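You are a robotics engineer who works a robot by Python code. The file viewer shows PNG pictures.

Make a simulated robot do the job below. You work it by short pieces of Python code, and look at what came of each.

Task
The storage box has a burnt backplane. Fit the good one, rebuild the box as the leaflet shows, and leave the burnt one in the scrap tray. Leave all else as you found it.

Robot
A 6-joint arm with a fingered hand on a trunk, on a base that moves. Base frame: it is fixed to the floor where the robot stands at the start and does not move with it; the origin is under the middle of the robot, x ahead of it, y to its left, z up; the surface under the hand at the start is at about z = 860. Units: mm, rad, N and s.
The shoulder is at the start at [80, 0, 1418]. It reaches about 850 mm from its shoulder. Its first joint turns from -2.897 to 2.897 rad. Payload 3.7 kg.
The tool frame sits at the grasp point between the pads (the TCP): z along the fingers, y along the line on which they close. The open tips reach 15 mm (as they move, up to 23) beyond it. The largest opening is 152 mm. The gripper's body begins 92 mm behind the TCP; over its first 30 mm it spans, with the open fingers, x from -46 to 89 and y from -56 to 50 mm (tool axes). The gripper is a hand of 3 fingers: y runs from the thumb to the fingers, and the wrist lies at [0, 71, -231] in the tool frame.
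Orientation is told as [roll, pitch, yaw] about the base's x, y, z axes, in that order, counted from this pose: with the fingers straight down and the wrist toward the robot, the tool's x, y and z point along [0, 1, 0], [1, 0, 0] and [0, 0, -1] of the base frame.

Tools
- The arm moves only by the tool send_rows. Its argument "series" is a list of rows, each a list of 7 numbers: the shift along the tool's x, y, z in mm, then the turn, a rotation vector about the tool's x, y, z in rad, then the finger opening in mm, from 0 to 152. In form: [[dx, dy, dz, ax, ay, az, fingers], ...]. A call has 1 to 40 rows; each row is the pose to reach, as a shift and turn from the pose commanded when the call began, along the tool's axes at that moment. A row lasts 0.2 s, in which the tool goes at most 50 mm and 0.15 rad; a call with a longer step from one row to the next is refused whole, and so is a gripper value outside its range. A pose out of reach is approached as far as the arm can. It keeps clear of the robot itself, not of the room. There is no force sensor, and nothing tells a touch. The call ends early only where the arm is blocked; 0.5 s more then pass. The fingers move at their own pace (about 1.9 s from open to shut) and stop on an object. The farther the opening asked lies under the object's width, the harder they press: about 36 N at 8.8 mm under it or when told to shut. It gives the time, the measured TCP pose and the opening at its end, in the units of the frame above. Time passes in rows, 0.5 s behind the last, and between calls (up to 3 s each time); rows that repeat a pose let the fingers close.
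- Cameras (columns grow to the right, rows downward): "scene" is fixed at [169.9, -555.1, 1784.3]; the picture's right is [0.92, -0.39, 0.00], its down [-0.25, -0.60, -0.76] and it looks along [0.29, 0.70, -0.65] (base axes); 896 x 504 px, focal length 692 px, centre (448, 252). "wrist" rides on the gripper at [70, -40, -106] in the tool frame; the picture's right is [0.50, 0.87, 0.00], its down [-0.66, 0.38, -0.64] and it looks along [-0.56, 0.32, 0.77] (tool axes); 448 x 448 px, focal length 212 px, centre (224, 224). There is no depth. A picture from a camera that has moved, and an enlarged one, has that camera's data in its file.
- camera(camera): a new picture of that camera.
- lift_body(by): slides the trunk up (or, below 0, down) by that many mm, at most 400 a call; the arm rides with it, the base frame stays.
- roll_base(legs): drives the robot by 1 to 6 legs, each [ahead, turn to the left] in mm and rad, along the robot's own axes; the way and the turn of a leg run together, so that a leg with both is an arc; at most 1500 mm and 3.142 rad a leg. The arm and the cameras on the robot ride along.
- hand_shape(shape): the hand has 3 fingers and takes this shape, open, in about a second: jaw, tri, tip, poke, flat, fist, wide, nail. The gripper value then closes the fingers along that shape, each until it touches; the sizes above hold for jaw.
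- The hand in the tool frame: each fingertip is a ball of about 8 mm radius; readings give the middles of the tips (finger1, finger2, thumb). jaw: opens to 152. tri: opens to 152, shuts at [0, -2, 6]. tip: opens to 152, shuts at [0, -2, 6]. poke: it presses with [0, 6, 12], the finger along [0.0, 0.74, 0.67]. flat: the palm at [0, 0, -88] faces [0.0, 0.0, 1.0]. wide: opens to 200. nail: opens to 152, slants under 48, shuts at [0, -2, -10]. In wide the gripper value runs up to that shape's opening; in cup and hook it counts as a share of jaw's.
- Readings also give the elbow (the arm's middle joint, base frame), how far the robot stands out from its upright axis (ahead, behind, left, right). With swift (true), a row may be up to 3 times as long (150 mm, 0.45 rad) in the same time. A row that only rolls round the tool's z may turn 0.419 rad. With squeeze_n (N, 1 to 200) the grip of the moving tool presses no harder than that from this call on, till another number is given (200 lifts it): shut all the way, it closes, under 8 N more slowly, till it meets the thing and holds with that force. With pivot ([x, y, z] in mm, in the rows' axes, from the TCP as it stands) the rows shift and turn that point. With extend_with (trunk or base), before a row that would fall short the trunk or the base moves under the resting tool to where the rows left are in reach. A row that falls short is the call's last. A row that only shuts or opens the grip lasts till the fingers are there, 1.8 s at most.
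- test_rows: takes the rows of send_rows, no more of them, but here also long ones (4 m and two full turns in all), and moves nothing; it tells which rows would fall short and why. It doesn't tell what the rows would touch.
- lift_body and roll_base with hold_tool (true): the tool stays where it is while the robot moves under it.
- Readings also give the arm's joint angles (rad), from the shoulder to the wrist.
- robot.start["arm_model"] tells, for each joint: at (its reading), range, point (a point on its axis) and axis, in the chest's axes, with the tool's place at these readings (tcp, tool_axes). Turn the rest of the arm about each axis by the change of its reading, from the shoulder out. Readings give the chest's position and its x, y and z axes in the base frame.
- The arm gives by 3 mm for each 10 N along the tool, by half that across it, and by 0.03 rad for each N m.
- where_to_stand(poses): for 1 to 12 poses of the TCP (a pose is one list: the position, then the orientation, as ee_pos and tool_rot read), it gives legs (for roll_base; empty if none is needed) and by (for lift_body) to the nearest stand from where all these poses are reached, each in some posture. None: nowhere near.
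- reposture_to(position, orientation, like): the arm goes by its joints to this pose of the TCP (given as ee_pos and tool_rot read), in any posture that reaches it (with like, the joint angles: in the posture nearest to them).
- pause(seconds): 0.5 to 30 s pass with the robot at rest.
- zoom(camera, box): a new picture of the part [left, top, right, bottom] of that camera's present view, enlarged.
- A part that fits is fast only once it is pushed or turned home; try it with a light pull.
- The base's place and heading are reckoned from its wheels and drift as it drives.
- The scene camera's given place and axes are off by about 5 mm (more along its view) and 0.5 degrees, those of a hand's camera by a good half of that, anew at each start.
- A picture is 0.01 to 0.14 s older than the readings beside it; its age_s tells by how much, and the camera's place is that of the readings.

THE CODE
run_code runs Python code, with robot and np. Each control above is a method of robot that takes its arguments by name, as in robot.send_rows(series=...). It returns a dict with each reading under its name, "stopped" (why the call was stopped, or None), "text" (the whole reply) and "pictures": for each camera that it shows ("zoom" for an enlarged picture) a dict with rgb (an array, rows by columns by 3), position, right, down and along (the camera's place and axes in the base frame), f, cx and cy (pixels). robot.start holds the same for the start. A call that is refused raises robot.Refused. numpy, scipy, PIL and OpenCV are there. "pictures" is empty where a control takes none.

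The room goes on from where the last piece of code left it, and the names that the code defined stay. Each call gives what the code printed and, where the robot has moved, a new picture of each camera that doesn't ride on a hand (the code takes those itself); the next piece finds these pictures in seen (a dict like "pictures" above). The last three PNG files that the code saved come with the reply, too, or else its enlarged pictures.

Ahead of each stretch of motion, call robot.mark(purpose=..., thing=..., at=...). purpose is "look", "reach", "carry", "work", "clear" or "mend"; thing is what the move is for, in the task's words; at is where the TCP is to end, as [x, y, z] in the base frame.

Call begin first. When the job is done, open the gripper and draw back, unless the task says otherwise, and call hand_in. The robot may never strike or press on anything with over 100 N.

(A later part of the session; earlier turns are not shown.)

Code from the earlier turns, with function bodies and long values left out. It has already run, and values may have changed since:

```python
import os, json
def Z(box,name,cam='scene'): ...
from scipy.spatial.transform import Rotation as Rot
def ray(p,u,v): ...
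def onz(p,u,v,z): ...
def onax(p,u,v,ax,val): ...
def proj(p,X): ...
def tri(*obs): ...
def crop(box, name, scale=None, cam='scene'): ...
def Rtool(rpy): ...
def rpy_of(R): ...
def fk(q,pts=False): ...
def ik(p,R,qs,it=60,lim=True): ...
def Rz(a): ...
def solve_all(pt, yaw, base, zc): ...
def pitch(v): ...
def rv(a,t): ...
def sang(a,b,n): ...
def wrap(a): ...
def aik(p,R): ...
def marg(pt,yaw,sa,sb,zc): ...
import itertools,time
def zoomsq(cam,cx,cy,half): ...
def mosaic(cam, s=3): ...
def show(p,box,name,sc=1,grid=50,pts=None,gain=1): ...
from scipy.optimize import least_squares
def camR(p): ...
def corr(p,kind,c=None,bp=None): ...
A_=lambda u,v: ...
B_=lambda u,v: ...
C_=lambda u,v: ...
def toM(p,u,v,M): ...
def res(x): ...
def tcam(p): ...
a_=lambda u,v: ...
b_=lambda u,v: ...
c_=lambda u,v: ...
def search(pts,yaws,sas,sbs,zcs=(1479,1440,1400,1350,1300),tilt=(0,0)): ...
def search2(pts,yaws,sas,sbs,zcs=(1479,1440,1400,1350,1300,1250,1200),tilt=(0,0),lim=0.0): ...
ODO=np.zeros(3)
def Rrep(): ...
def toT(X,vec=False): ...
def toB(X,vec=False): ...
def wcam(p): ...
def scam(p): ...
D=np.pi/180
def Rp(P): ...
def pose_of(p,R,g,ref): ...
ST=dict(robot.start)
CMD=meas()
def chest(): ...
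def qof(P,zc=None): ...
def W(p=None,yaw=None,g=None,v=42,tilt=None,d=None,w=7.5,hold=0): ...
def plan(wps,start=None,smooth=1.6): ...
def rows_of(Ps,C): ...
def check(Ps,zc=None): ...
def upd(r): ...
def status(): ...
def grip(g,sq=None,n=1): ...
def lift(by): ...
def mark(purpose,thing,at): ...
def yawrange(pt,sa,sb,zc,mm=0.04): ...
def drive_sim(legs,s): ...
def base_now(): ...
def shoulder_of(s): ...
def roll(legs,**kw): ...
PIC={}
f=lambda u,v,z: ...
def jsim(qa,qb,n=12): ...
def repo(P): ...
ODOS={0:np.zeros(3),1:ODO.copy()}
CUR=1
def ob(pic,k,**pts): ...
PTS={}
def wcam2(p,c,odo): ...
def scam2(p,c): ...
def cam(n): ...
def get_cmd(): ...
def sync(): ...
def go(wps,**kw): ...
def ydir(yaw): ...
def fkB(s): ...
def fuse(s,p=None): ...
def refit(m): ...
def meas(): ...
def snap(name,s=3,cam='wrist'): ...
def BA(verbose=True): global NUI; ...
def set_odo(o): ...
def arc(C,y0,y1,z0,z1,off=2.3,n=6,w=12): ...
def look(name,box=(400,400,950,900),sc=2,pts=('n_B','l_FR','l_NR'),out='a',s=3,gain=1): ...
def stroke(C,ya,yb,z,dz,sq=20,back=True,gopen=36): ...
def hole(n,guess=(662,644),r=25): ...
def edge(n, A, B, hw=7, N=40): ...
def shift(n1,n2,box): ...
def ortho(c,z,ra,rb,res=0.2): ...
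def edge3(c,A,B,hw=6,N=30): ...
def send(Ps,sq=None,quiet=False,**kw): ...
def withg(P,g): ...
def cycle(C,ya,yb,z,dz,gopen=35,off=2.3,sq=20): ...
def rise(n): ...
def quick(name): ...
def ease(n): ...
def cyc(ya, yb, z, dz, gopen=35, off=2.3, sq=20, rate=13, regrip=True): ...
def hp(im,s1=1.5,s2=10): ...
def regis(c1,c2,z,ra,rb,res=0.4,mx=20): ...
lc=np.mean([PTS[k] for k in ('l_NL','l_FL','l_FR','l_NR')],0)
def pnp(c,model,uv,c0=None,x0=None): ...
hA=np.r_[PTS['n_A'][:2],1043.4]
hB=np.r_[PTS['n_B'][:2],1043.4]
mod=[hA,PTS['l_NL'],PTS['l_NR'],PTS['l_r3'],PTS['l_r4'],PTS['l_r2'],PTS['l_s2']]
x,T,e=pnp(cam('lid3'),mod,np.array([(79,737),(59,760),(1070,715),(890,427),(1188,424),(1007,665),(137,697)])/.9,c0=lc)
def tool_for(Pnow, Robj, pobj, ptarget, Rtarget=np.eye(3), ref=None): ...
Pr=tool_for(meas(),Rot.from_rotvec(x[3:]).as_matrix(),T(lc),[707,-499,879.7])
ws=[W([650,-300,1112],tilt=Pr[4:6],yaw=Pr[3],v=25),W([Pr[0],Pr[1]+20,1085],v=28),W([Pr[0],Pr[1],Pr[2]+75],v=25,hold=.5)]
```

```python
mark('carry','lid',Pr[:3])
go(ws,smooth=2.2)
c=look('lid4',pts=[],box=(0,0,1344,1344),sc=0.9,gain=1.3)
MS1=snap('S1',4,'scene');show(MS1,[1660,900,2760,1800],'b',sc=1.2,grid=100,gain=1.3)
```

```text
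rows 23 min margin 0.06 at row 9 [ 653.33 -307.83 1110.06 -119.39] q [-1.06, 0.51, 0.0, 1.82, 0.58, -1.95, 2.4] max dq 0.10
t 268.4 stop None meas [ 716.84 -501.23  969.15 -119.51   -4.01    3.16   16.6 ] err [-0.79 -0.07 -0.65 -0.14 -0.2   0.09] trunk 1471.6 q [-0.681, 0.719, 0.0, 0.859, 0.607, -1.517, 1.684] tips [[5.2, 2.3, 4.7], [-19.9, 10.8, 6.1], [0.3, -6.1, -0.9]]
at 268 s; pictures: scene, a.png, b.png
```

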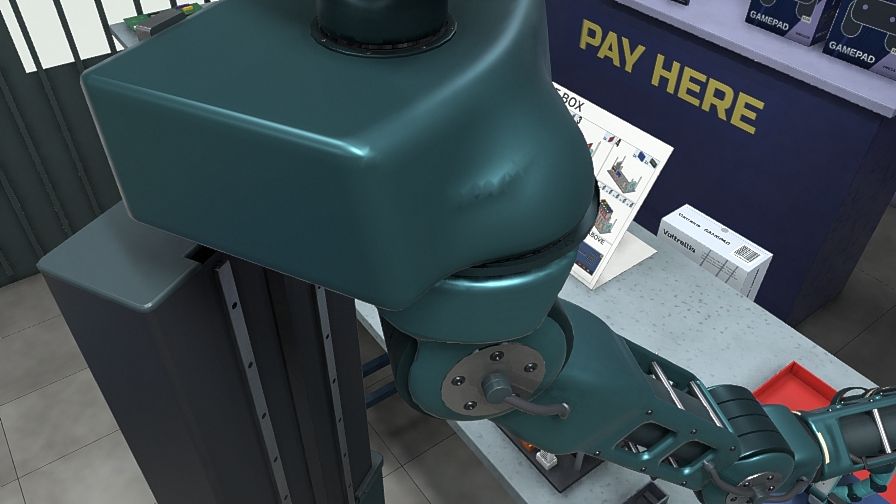

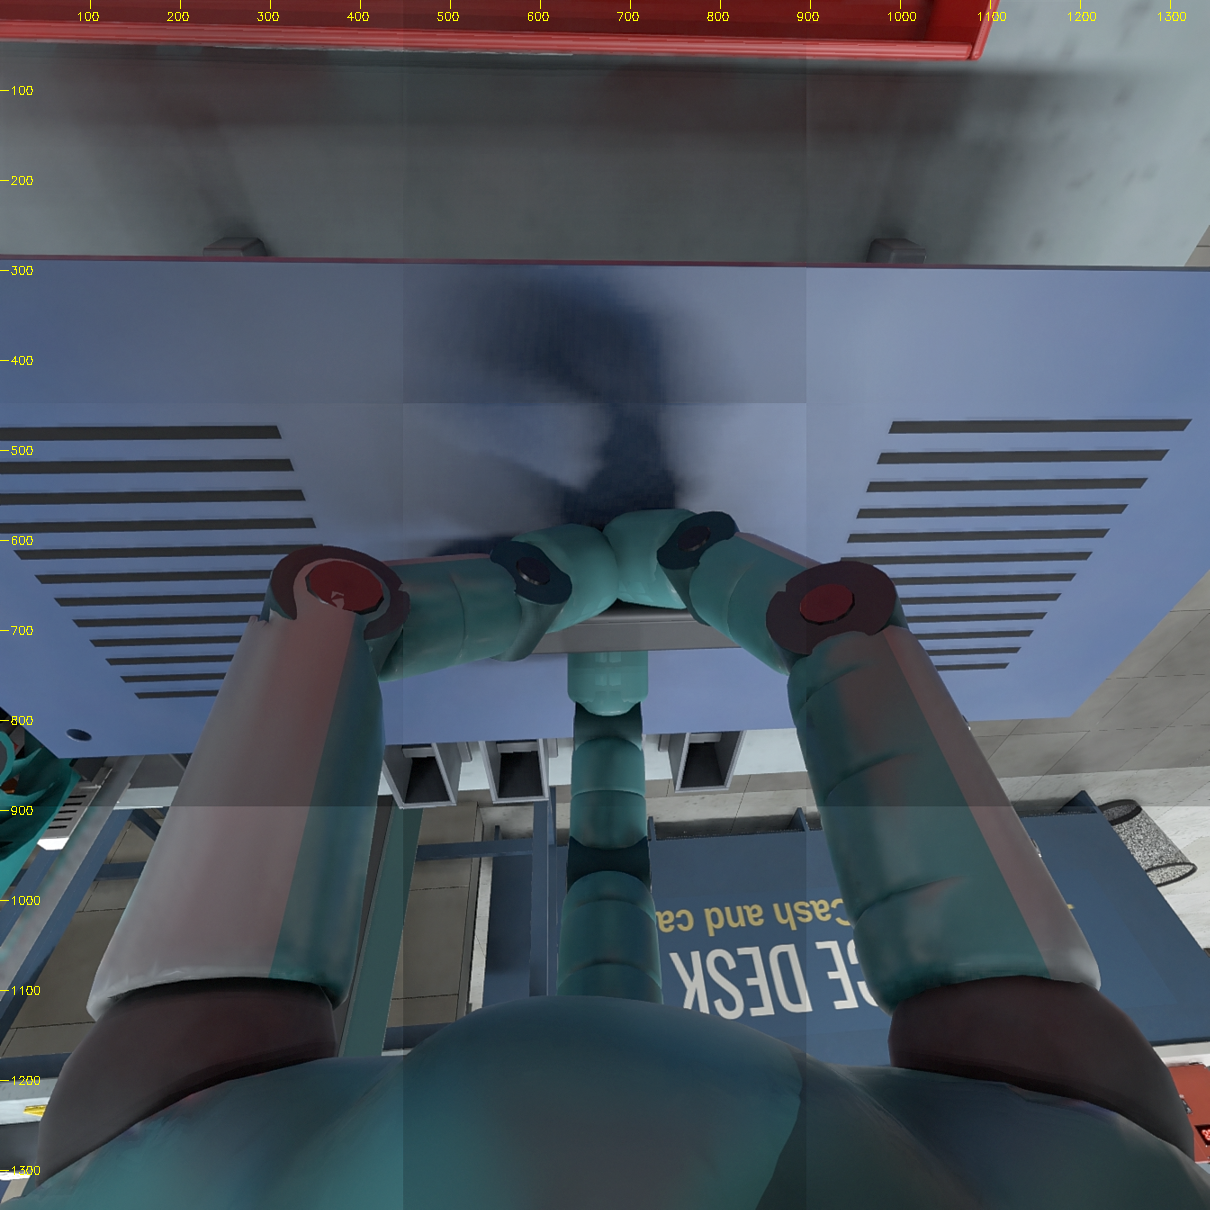

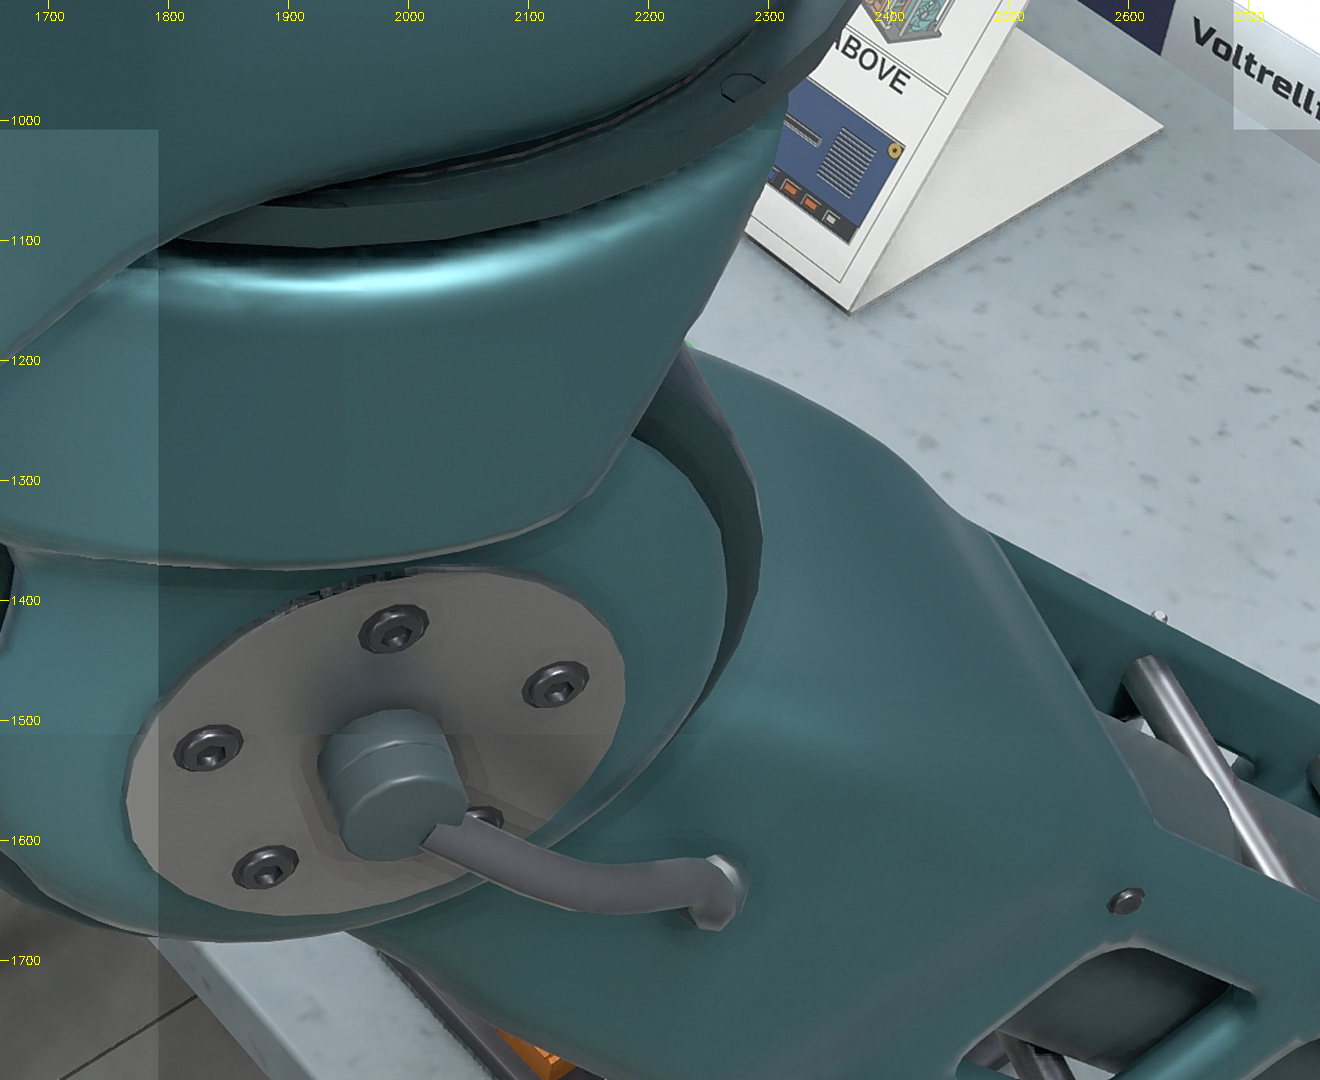

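```python
os.remove('b.png')
lift(-55)
go([W(Pr[:3]+[0,0,5],v=8),W(Pr[:3]+[0,0,-0.5],v=3,hold=.5)])
c=look('lid5',pts=[],box=(0,0,1344,1344),sc=0.9,gain=1.3)
```

```text
t 269.7 stop None meas [ 717.12 -500.71  916.   -119.56   -4.01    3.13   16.6 ] err [-0.51  0.45  1.19 -0.19 -0.2   0.06] trunk 1418.5 q [-0.682, 0.717, 0.0, 0.867, 0.607, -1.52, 1.689] tips [[5.2, 2.3, 4.7], [-19.9, 10.8, 6.1], [0.3, -6.1, -0.9]]
rows 6 min margin 0.18 at row 5 [ 717.63 -501.16  894.31 -119.37] q [-0.68, 0.74, 0.0, 0.72, 0.62, -1.43, 1.62] max dq 0.04
t 270.9 stop None meas [ 715.96 -500.85  896.77 -119.57   -4.03    3.03   16.9 ] err [-1.66  0.31  2.46 -0.2  -0.21 -0.04] trunk 1418.2 q [-0.682, 0.735, 0.0, 0.756, 0.613, -1.443, 1.634] tips [[5.2, 2.3, 4.7], [-19.9, 10.8, 6.1], [0.3, -6.1, -0.9]]
at 271 s; pictures: scene, a.png
```

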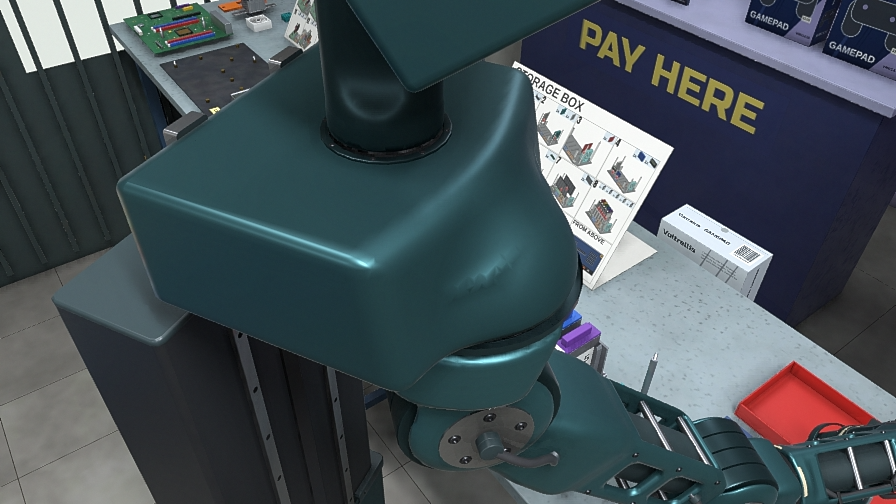

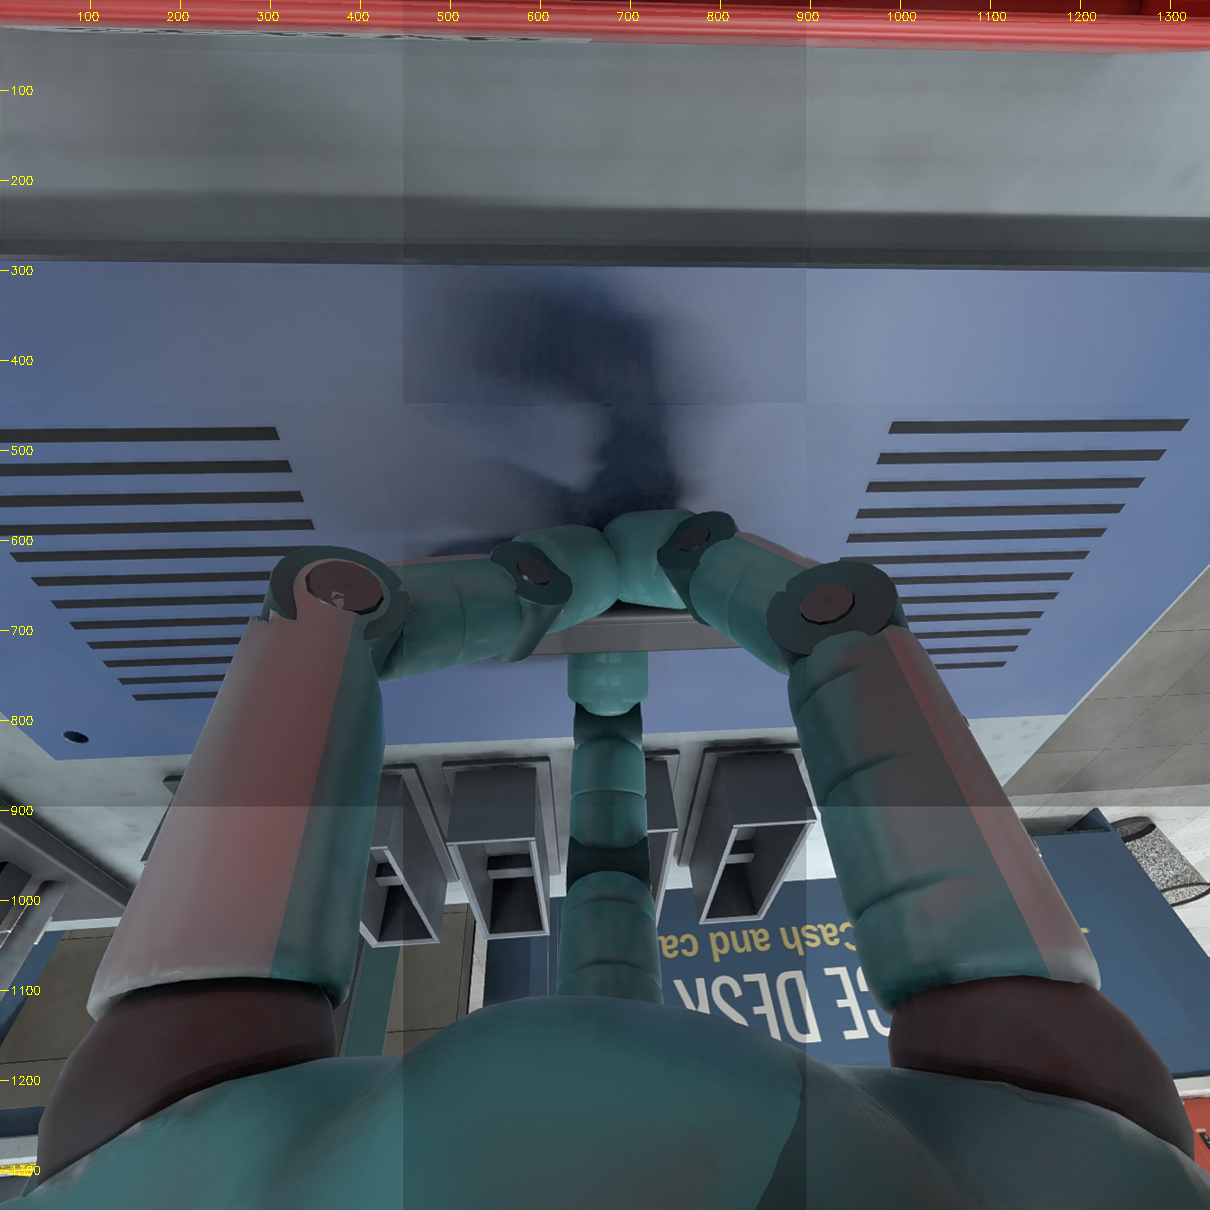

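```python
p=crop([550,305,620,375],'b');pS=scam(p)
mark('clear','lid',CMD[:3]+[0,0,50])
send([withg(CMD,44)],quiet=True)
go([W(d=[0,0,25],v=14),W([690,-480,1000],tilt=(0,0),yaw=-128,v=35)])
c=look('lid6',pts=[],box=(0,0,1344,1344),sc=0.9,gain=1.3,s=3)
```

```text
rows 6 min margin 0.18 at row 0 [ 717.63 -501.16  898.73 -119.37] q [-0.68, 0.75, 0.0, 0.73, 0.62, -1.44, 1.63] max dq 0.23
t 273.9 stop None meas [ 687.19 -481.08 1001.27 -128.21   -0.2    -0.1    44.8 ] err [-2.81 -1.08  1.27 -0.21 -0.2  -0.1 ] trunk 1417.4 q [-0.66, 0.562, 0.0, 1.47, 0.684, -1.765, 2.054] tips [[26.5, 14.5, 6.4], [-26.2, 15.0, 6.2], [-0.9, -31.4, 5.3]]
at 274 s; pictures: scene, b.png, a.png
```

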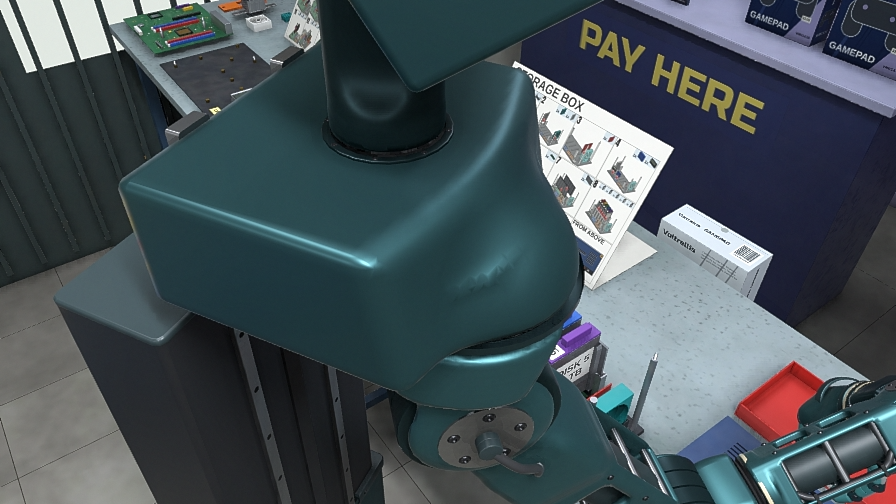

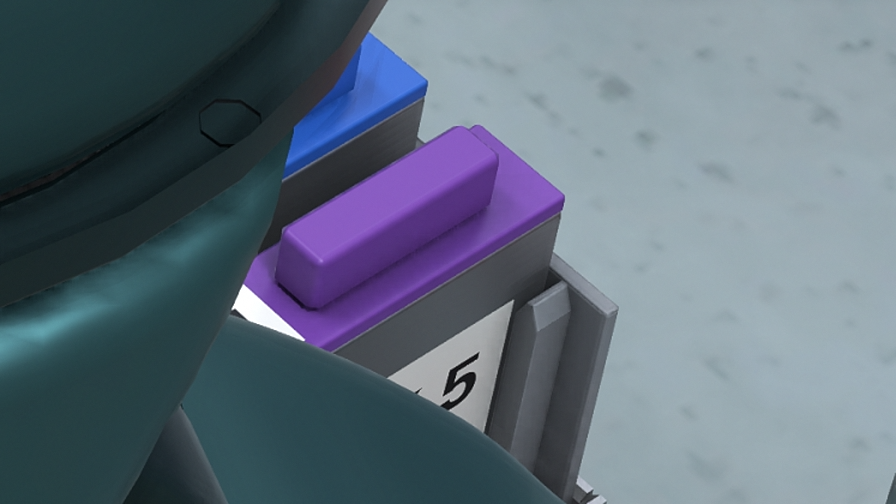

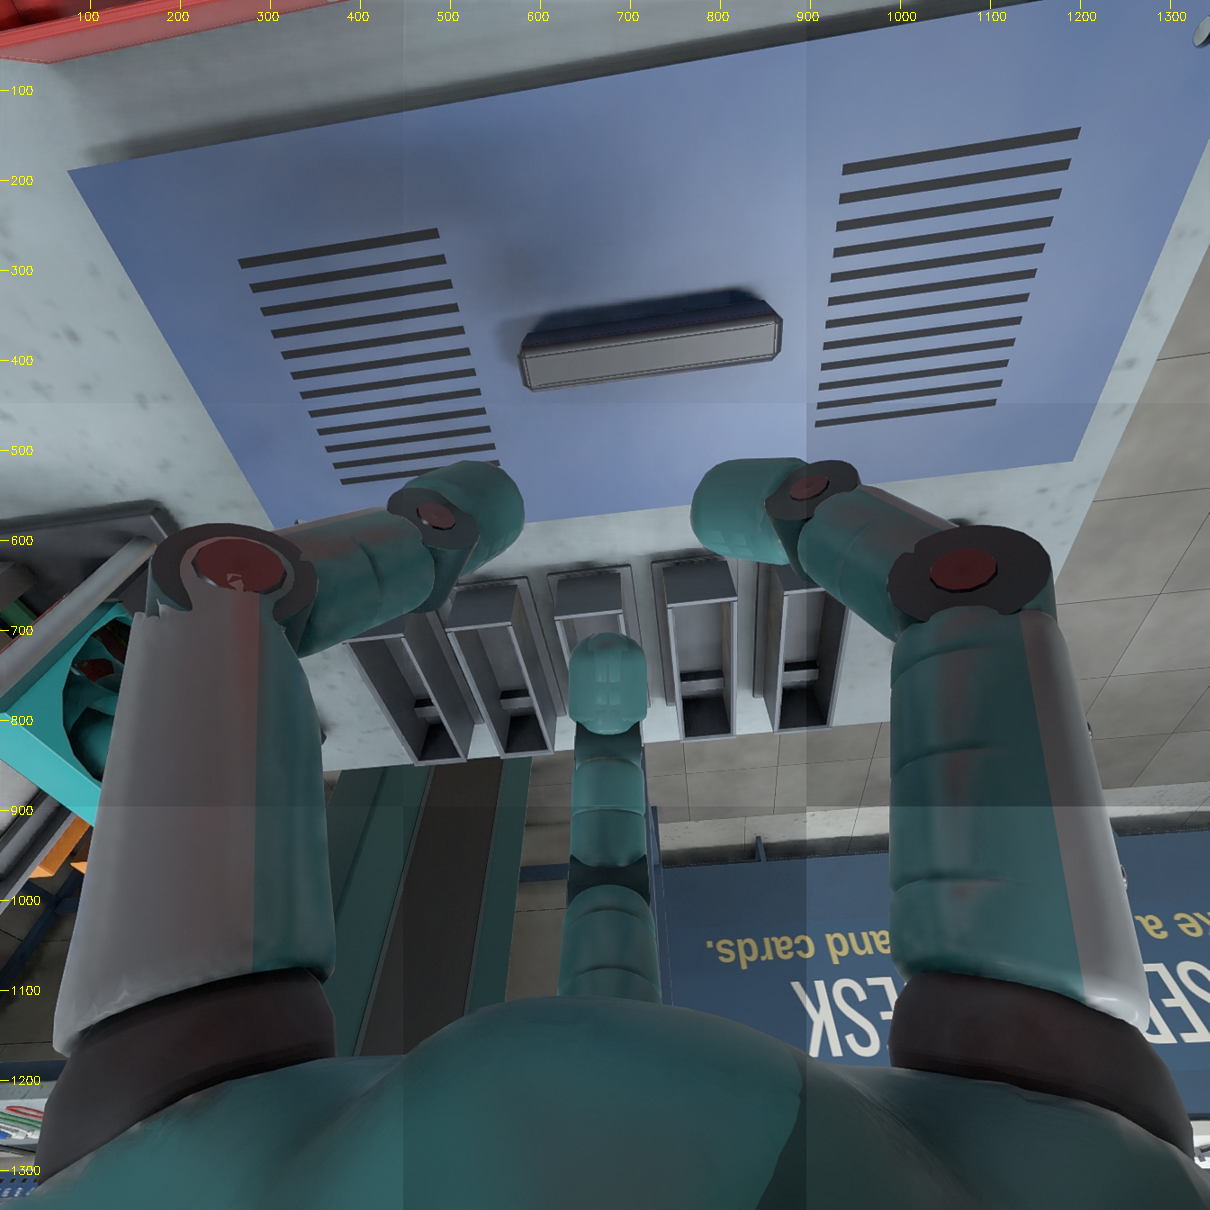

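```python
s0=cam('S0')
for z in (993,995,997): print(z,onz(pS,618,307,z),onz(pS,609,314,z))
print('near panel',[onax(s0,*a_(783,878),0,a) for a in (534,535,536,537)],[onax(s0,*a_(271,388),0,a) for a in (534,535,536,537)])
for a in (634,636,638):
    P1=onax(pS,564,196,0,a);z=P1[2];print(a,P1,onz(pS,480,125,z),'blue',onz(pS,427,81,z),'cap bottom',onax(pS,562,211,0,a))
    t1=onz(pS,315,312,z);t2=onz(pS,490,205,z);t3=onz(pS,274,278,z);print('  tab foot',t1,t2,t3,'top',onax(pS,499,152,0,t2[0]),onax(pS,322,262,0,t1[0]))
c=cam('lid6');x,T,e=pnp(c,[PTS[k] for k in ('l_FL','l_NR','l_r1','l_r2','l_r3','l_r4','l_s2')],np.array([(68,171),(1073,461),(816,424),(996,402),(843,170),(1079,133),(341,482)])/.9,c0=lc,x0=np.r_[119,-410,-164,0,0,0.])
print(T(lc),x[3:]/D,e)
print('handle',[onz(c,u/.9,v/.9,T(lc)[2]+20)-T(lc) for u,v in [(518,352),(782,317),(779,360),(527,392)]])
```

```text
993 [ 645.71 -175.22  993.  ] [ 642.76 -175.46  993.  ]
995 [ 644.15 -176.25  995.  ] [ 641.21 -176.49  995.  ]
997 [ 642.59 -177.28  997.  ] [ 639.67 -177.51  997.  ]
near panel [array([ 534.  , -176.2 ,  995.57]), array([ 535.  , -175.39,  994.01]), array([ 536.  , -174.59,  992.44]), array([ 537.  , -173.78,  990.87])] [array([534.  ,  38.29, 999.33]), array([535.  ,  39.52, 997.77]), array([536.  ,  40.75, 996.21]), array([537.  ,  41.98, 994.65])]
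634 [ 634.   -164.12 1024.84] [ 634.31 -139.85 1024.84] blue [ 634.34 -124.33 1024.84] cap bottom [ 634.   -164.47 1020.61]
  tab foot [ 570.66 -156.81 1024.84] [ 619.88 -156.96 1024.84] [ 570.26 -145.41 1024.84] top [ 619.88 -156.34 1040.15] [ 570.66 -156.22 1039.24]
636 [ 636.   -162.74 1022.33] [ 636.31 -138.38 1022.33] blue [ 636.34 -122.82 1022.33] cap bottom [ 636.   -163.09 1018.09]
  tab foot [ 572.45 -155.4  1022.33] [ 621.83 -155.55 1022.33] [ 572.04 -143.96 1022.33] top [ 621.83 -154.93 1037.69] [ 572.45 -154.81 1036.77]
638 [ 638.   -161.35 1019.81] [ 638.31 -136.92 1019.81] blue [ 638.34 -121.3  1019.81] cap bottom [ 638.   -161.71 1015.56]
  tab foot [ 574.24 -153.99 1019.81] [ 623.78 -154.14 1019.81] [ 573.83 -142.52 1019.81] top [ 623.78 -153.52 1035.22] [ 574.24 -153.4  1034.31]
[ 706.51 -499.08  881.39] [ 0.05  0.08 -0.64] 0.30907513236297746
handle [array([ 7.03, 43.94, 20.  ]), array([  5.29, -43.96,  20.  ]), array([ -8.3 , -43.67,  20.  ]), array([-6.56, 44.  , 20.  ])]
at 274 s; pictures: none, as the robot has not moved
```

```python
bb=[-149,-109,-69,-29,11];hh=[-566,-511,-457,-402,-347]
def dpts(i): return [(592,bb[i],1035),(592,bb[i],1165),(542,hh[i],1025),(542,hh[i],1070)]
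def best(idx,yaw,tilt=(0,0),var=False,top=3):
    R=Rot.from_euler('xy',np.radians(tilt)).as_matrix()@Rtool([0,0,yaw*D]);out=[]
    pts=[p for i in idx for p in dpts(i)];zcs=(1479,1450,1420,1390,1360,1330,1300)
    for sa in range(-20,221,20):
        for sb in range(-480,-39,20):
            M=np.full((len(pts),len(zcs)),-9.)
            for k,pt in enumerate(pts):
                for j,zc in enumerate(zcs):
                    q,m=aik(np.array(pt,float)-[sa-80,sb,zc],R)
                    if q is not None and q[6]*yaw<0: M[k,j]=m
                if M[k].max()<-0.02:break
            if var: out.append((round(float(M.max(1).min()),2),sa,sb))
            else: out.append((round(float(M.min(0).max()),2),sa,sb,zcs[M.min(0).argmax()]))
    return sorted(out)[::-1][:top]
t=time.time()
for yaw in (-90,90,-150):
    for tilt in ((0,0),(0,-8)):
        print(yaw,tilt,'all fixed',best([0,4],yaw,tilt,top=2),'var',best([0,4],yaw,tilt,True,2),'| pair',best([0,1],yaw,tilt,top=1),best([2,4],yaw,tilt,top=1),'var',best([0,1],yaw,tilt,True,1),best([2,4],yaw,tilt,True,1))
print(time.time()-t)
```

```text
-90 (0, 0) all fixed [(-0.11, 80, -300, 1450), (-0.17, 60, -320, 1390)] var [(0.03, 60, -340), (0.01, 60, -320)] | pair [(-0.04, 60, -360, 1479)] [(-0.04, 60, -240, 1479)] var [(0.03, 40, -360)] [(0.04, 40, -300)]
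-90 (0, -8) all fixed [(0.02, 60, -300, 1479), (0.02, 60, -320, 1479)] var [(0.08, 40, -340), (0.07, 40, -320)] | pair [(0.03, 40, -340, 1479)] [(0.05, 40, -260, 1479)] var [(0.11, 0, -380)] [(0.11, 20, -280)]
90 (0, 0) all fixed [(-9.0, 220, -40, 1479), (-9.0, 220, -60, 1479)] var [(0.02, 40, -160), (-9.0, 220, -40)] | pair [(-0.08, 20, -220, 1330)] [(-0.08, 40, -100, 1420)] var [(0.06, 20, -200)] [(0.04, 20, -100)]
90 (0, -8) all fixed [(-0.07, 40, -180, 1420), (-0.07, 20, -160, 1360)] var [(0.08, 20, -160), (0.06, 20, -180)] | pair [(0.02, 20, -200, 1450)] [(0.02, 20, -100, 1450)] var [(0.16, 0, -200)] [(0.12, 0, -100)]
-150 (0, 0) all fixed [(-0.0, 140, -140, 1450), (-0.01, 200, -120, 1479)] var [(0.05, 160, -100), (0.04, 140, -120)] | pair [(0.12, 140, -180, 1479)] [(0.12, 140, -60, 1479)] var [(0.18, 100, -160)] [(0.17, 120, -40)]
-150 (0, -8) all fixed [(0.04, 220, -100, 1479), (0.04, 180, -120, 1479)] var [(0.1, 180, -80), (0.1, 140, -100)] | pair [(0.19, 140, -160, 1479)] [(0.17, 160, -40, 1479)] var [(0.25, 100, -140)] [(0.22, 100, -40)]
30.65174651145935
at 274 s; pictures: none, as the robot has not moved
```

```python
def carry_ws(i,zt=1165,zo=1210):
    return [W([592,bb[i],zt]),W([585,min(bb[i]-20,-185),zo-(8 if i==0 else 0)]),W([575,-290,zo]),W([542,hh[i],1075 if i<4 else 1120]),W([542,hh[i],1025])]
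def pm(Ps,sa,sb,zc):
    r=[aik(P[:3]-[sa-80,sb,zc],Rp(P)) for P in Ps];ms=np.array([m if (q is None or q[6]>0) else -1 for q,m in r]);i=ms.argmin();return ms[i],Ps[i][:3]
for grp_ in ([0,1],[2,3,4],[0,1,2],[3,4],[0,1,2,3,4]):
  for tilt in (0,-5):
    PP=np.vstack([plan(carry_ws(i),start=[592,bb[i],1035,-150,0,tilt,0]) for i in (grp_[0],grp_[-1])])
    out=[(*pm(PP,sa,sb,1476),sa,sb) for sa in range(60,201,20) for sb in range(-240,1,20)]
    out.sort(key=lambda x:-x[0]);print(grp_,tilt,[(round(float(o[0]),2),o[1].round().tolist(),o[2],o[3]) for o in out[:3]])
```

```text
[0, 1] 0 [(0.11, [575.0, -286.0, 1206.0], 80, -220), (0.1, [542.0, -566.0, 1025.0], 60, -240), (0.1, [591.0, -117.0, 1162.0], 80, -240)]
[0, 1] -5 [(0.14, [591.0, -117.0, 1162.0], 80, -220), (0.13, [591.0, -117.0, 1162.0], 60, -240), (0.11, [591.0, -117.0, 1162.0], 80, -240)]
[2, 3, 4] 0 [(0.1, [592.0, 0.0, 1160.0], 80, -120), (0.09, [592.0, 0.0, 1160.0], 60, -140), (0.07, [592.0, 0.0, 1160.0], 80, -140)]
[2, 3, 4] -5 [(0.15, [592.0, 0.0, 1160.0], 80, -100), (0.13, [592.0, 0.0, 1160.0], 60, -120), (0.12, [592.0, 0.0, 1160.0], 80, -120)]
[0, 1, 2] 0 [(0.07, [592.0, -77.0, 1160.0], 80, -220), (0.06, [592.0, -77.0, 1160.0], 60, -240), (0.06, [577.0, -264.0, 1210.0], 100, -200)]
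[0, 1, 2] -5 [(0.1, [592.0, -77.0, 1160.0], 100, -200), (0.09, [542.0, -566.0, 1025.0], 60, -220), (0.09, [542.0, -566.0, 1025.0], 80, -200)]
[3, 4] 0 [(0.15, [592.0, 0.0, 1160.0], 60, -100), (0.13, [584.0, -196.0, 1209.0], 80, -60), (0.13, [542.0, -402.0, 1025.0], 60, -80)]
[3, 4] -5 [(0.19, [592.0, 0.0, 1160.0], 60, -80), (0.17, [581.0, -226.0, 1210.0], 80, -60), (0.17, [581.0, -226.0, 1210.0], 80, -80)]
[0, 1, 2, 3, 4] 0 [(-0.02, [592.0, 11.0, 1127.0], 120, -180), (-0.02, [542.0, -566.0, 1025.0], 80, -200), (-0.03, [542.0, -566.0, 1025.0], 60, -220)]
[0, 1, 2, 3, 4] -5 [(0.03, [592.0, 11.0, 1127.0], 120, -160), (0.01, [542.0, -566.0, 1025.0], 140, -140), (0.01, [592.0, 11.0, 1127.0], 140, -160)]
at 274 s; pictures: none, as the robot has not moved
```

```python
def solve_legs(target,split=(0.3,0.7)):
    s0_=base_now()
    def legs(x): return [[x[0]*split[0],x[1]],[x[0]*split[1],x[2]]]
    f=lambda x:(drive_sim(legs(x),s0_)-target)*[1,1,200]
    d=np.array(target[:2])-s0_[:2];sg=np.sign(d@[np.cos(s0_[2]),np.sin(s0_[2])])
    s=least_squares(f,[sg*np.linalg.norm(d),0.1,0.1]);return legs(s.x),s.cost
def ride(P,sa,sb):
    # where a hand pose ends up when the base goes from sa to sb
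    Q=np.array(P,float);dh=sb[2]-sa[2];Q[:2]=sb[:2]+Rz(dh)[:2,:2]@(Q[:2]-sa[:2]);Q[3]+=dh/D;return Q
def sweep(P,legs,n=4):
    s=base_now();s_0=s.copy()
    for d,t in legs:
        for k in range(n):
            s=drive_sim([[d/n,t/n]],s);print(s[:2].round(),round(s[2]/D),ride(P,s_0,s)[:4].round())
A1=np.array([16,-170,-37*D]);legs,cst=solve_legs(A1,(0.2,0.8));print(legs,cst)
Ppre=ride([592,-149,1040,-150,0,0,40],A1,base_now());print(Ppre,qof(Ppre));sweep(Ppre,legs)
```

```text
[[np.float64(-40.18340856179083), np.float64(0.6090034043291741)], [np.float64(-160.7336342471633), np.float64(-0.18362980566955614)]] 9.435446958212739e-26
[ 714.34 -500.45 1040.   -174.37    0.      0.     40.  ] (array([-0.72,  0.58,  0.  ,  1.59,  0.28, -1.53,  2.77]), np.float64(0.2284125190904316))
[ 176. -273.] -53 [ 736. -409. 1040. -166.]
[ 169. -266.] -44 [ 743. -315. 1040. -157.]
[ 161. -260.] -35 [ 736. -221. 1040. -148.]
[ 153. -254.] -26 [ 715. -129. 1040. -139.]
[ 117. -236.] -29 [ 685. -136. 1040. -142.]
[  82. -215.] -32 [ 654. -142. 1040. -145.]
[  49. -193.] -34 [ 623. -146. 1040. -147.]
[  16. -170.] -37 [ 592. -149. 1040. -150.]
at 274 s; pictures: none, as the robot has not moved
```

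```python
mark('reach','purple drive',[592,-149,1035])
go([W(Ppre[:3],yaw=Ppre[3],g=36)])
lift(58)
def newstand(k):
    global CUR
    ODOS[k]=ODO.copy();CUR=k
r=roll(legs);newstand(2)
c=look('A0',pts=['d_1fl','d_1fr','d_1nl','d_1nr',np.r_[PTS['n_B'][:2],1050.5],np.r_[PTS['n_A'][:2],1050.5]],box=(0,0,1792,1792),sc=0.7,gain=1.2,s=4)
os.remove('b.png')
```

```text
rows 8 min margin 0.23 at row 7 [ 714.34 -500.45 1040.   -174.37] q [-0.72, 0.58, 0.0, 1.59, 0.28, -1.53, 2.77] max dq 0.12
t 275.9 stop None meas [ 712.74 -499.25 1040.06 -174.33   -0.14    0.16   35.  ] err [-1.59  1.2   0.06  0.05 -0.14  0.16] trunk 1417.4 q [-0.721, 0.578, 0.0, 1.6, 0.281, -1.534, 2.775] tips [[23.3, 13.6, 5.3], [-22.6, 13.2, 6.0], [0.0, -26.7, 6.3]]
t 277.2 stop None meas [ 713.25 -499.89 1097.16 -174.25   -0.16    0.22   35.  ] err [-1.08  0.56 -0.84  0.12 -0.16  0.22] trunk 1476.0 q [-0.721, 0.576, 0.0, 1.6, 0.281, -1.534, 2.773] tips [[23.3, 13.6, 5.3], [-22.6, 13.2, 6.0], [0.0, -26.7, 6.3]]
t 280.8 stop None meas [ 589.07 -147.5  1098.12 -150.14   -0.04   -0.13   35.  ] err [-1.55  0.31  0.21 -0.08 -0.   -0.03] trunk 1474.6 q [-0.719, 0.574, 0.0, 1.606, 0.281, -1.532, 2.779] tips [[23.3, 13.6, 5.3], [-22.6, 13.2, 6.0], [0.0, -26.7, 6.3]]
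base [  12.95 -166.81] -36.964109846914766 shoulder [  76.87 -214.92]
at 281 s; pictures: scene, a.png
```

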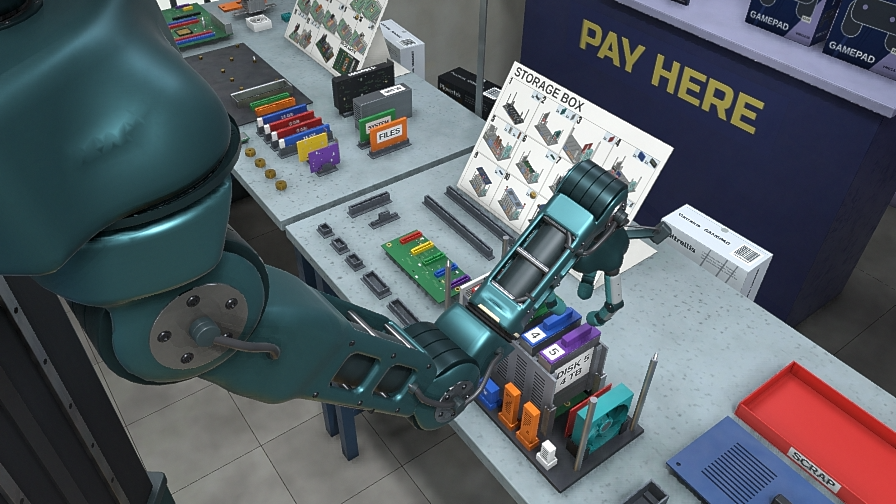

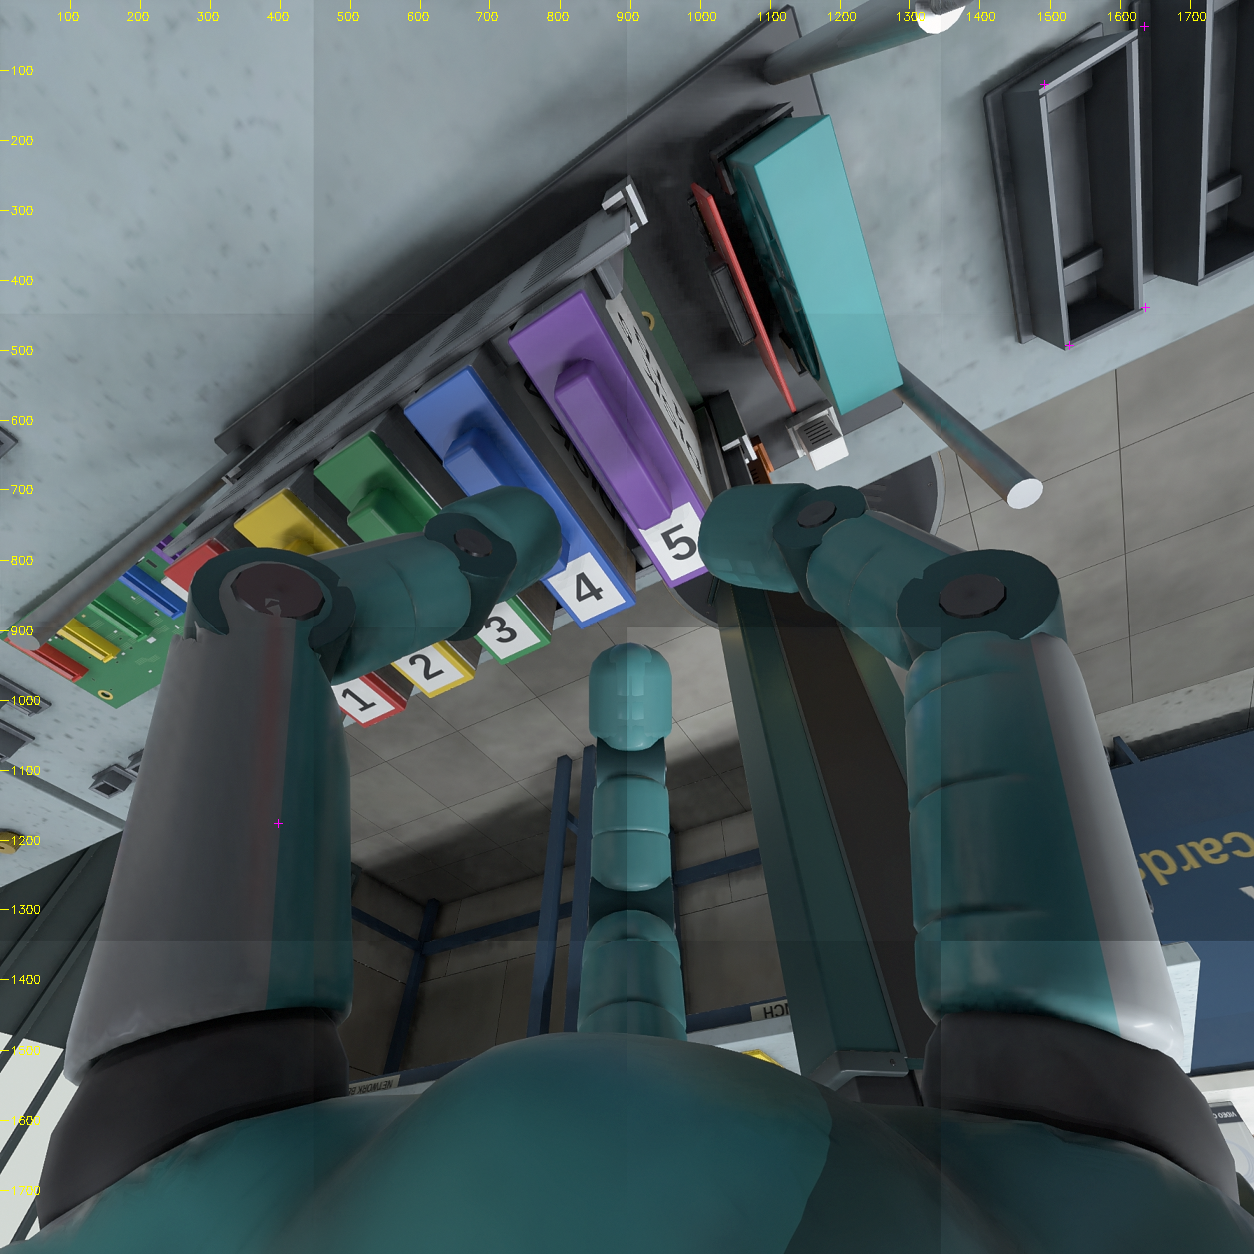

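```python
MS2=snap('S2',4,'scene')
show(MS2,[2000,1150,2750,1900],'a',sc=1.7,grid=100,gain=1.2)
show(PIC['A0'],[500,100,1550,950],'b',sc=1.3,grid=100,gain=1.3)
```

```text
at 281 s; pictures: a.png, b.png
```

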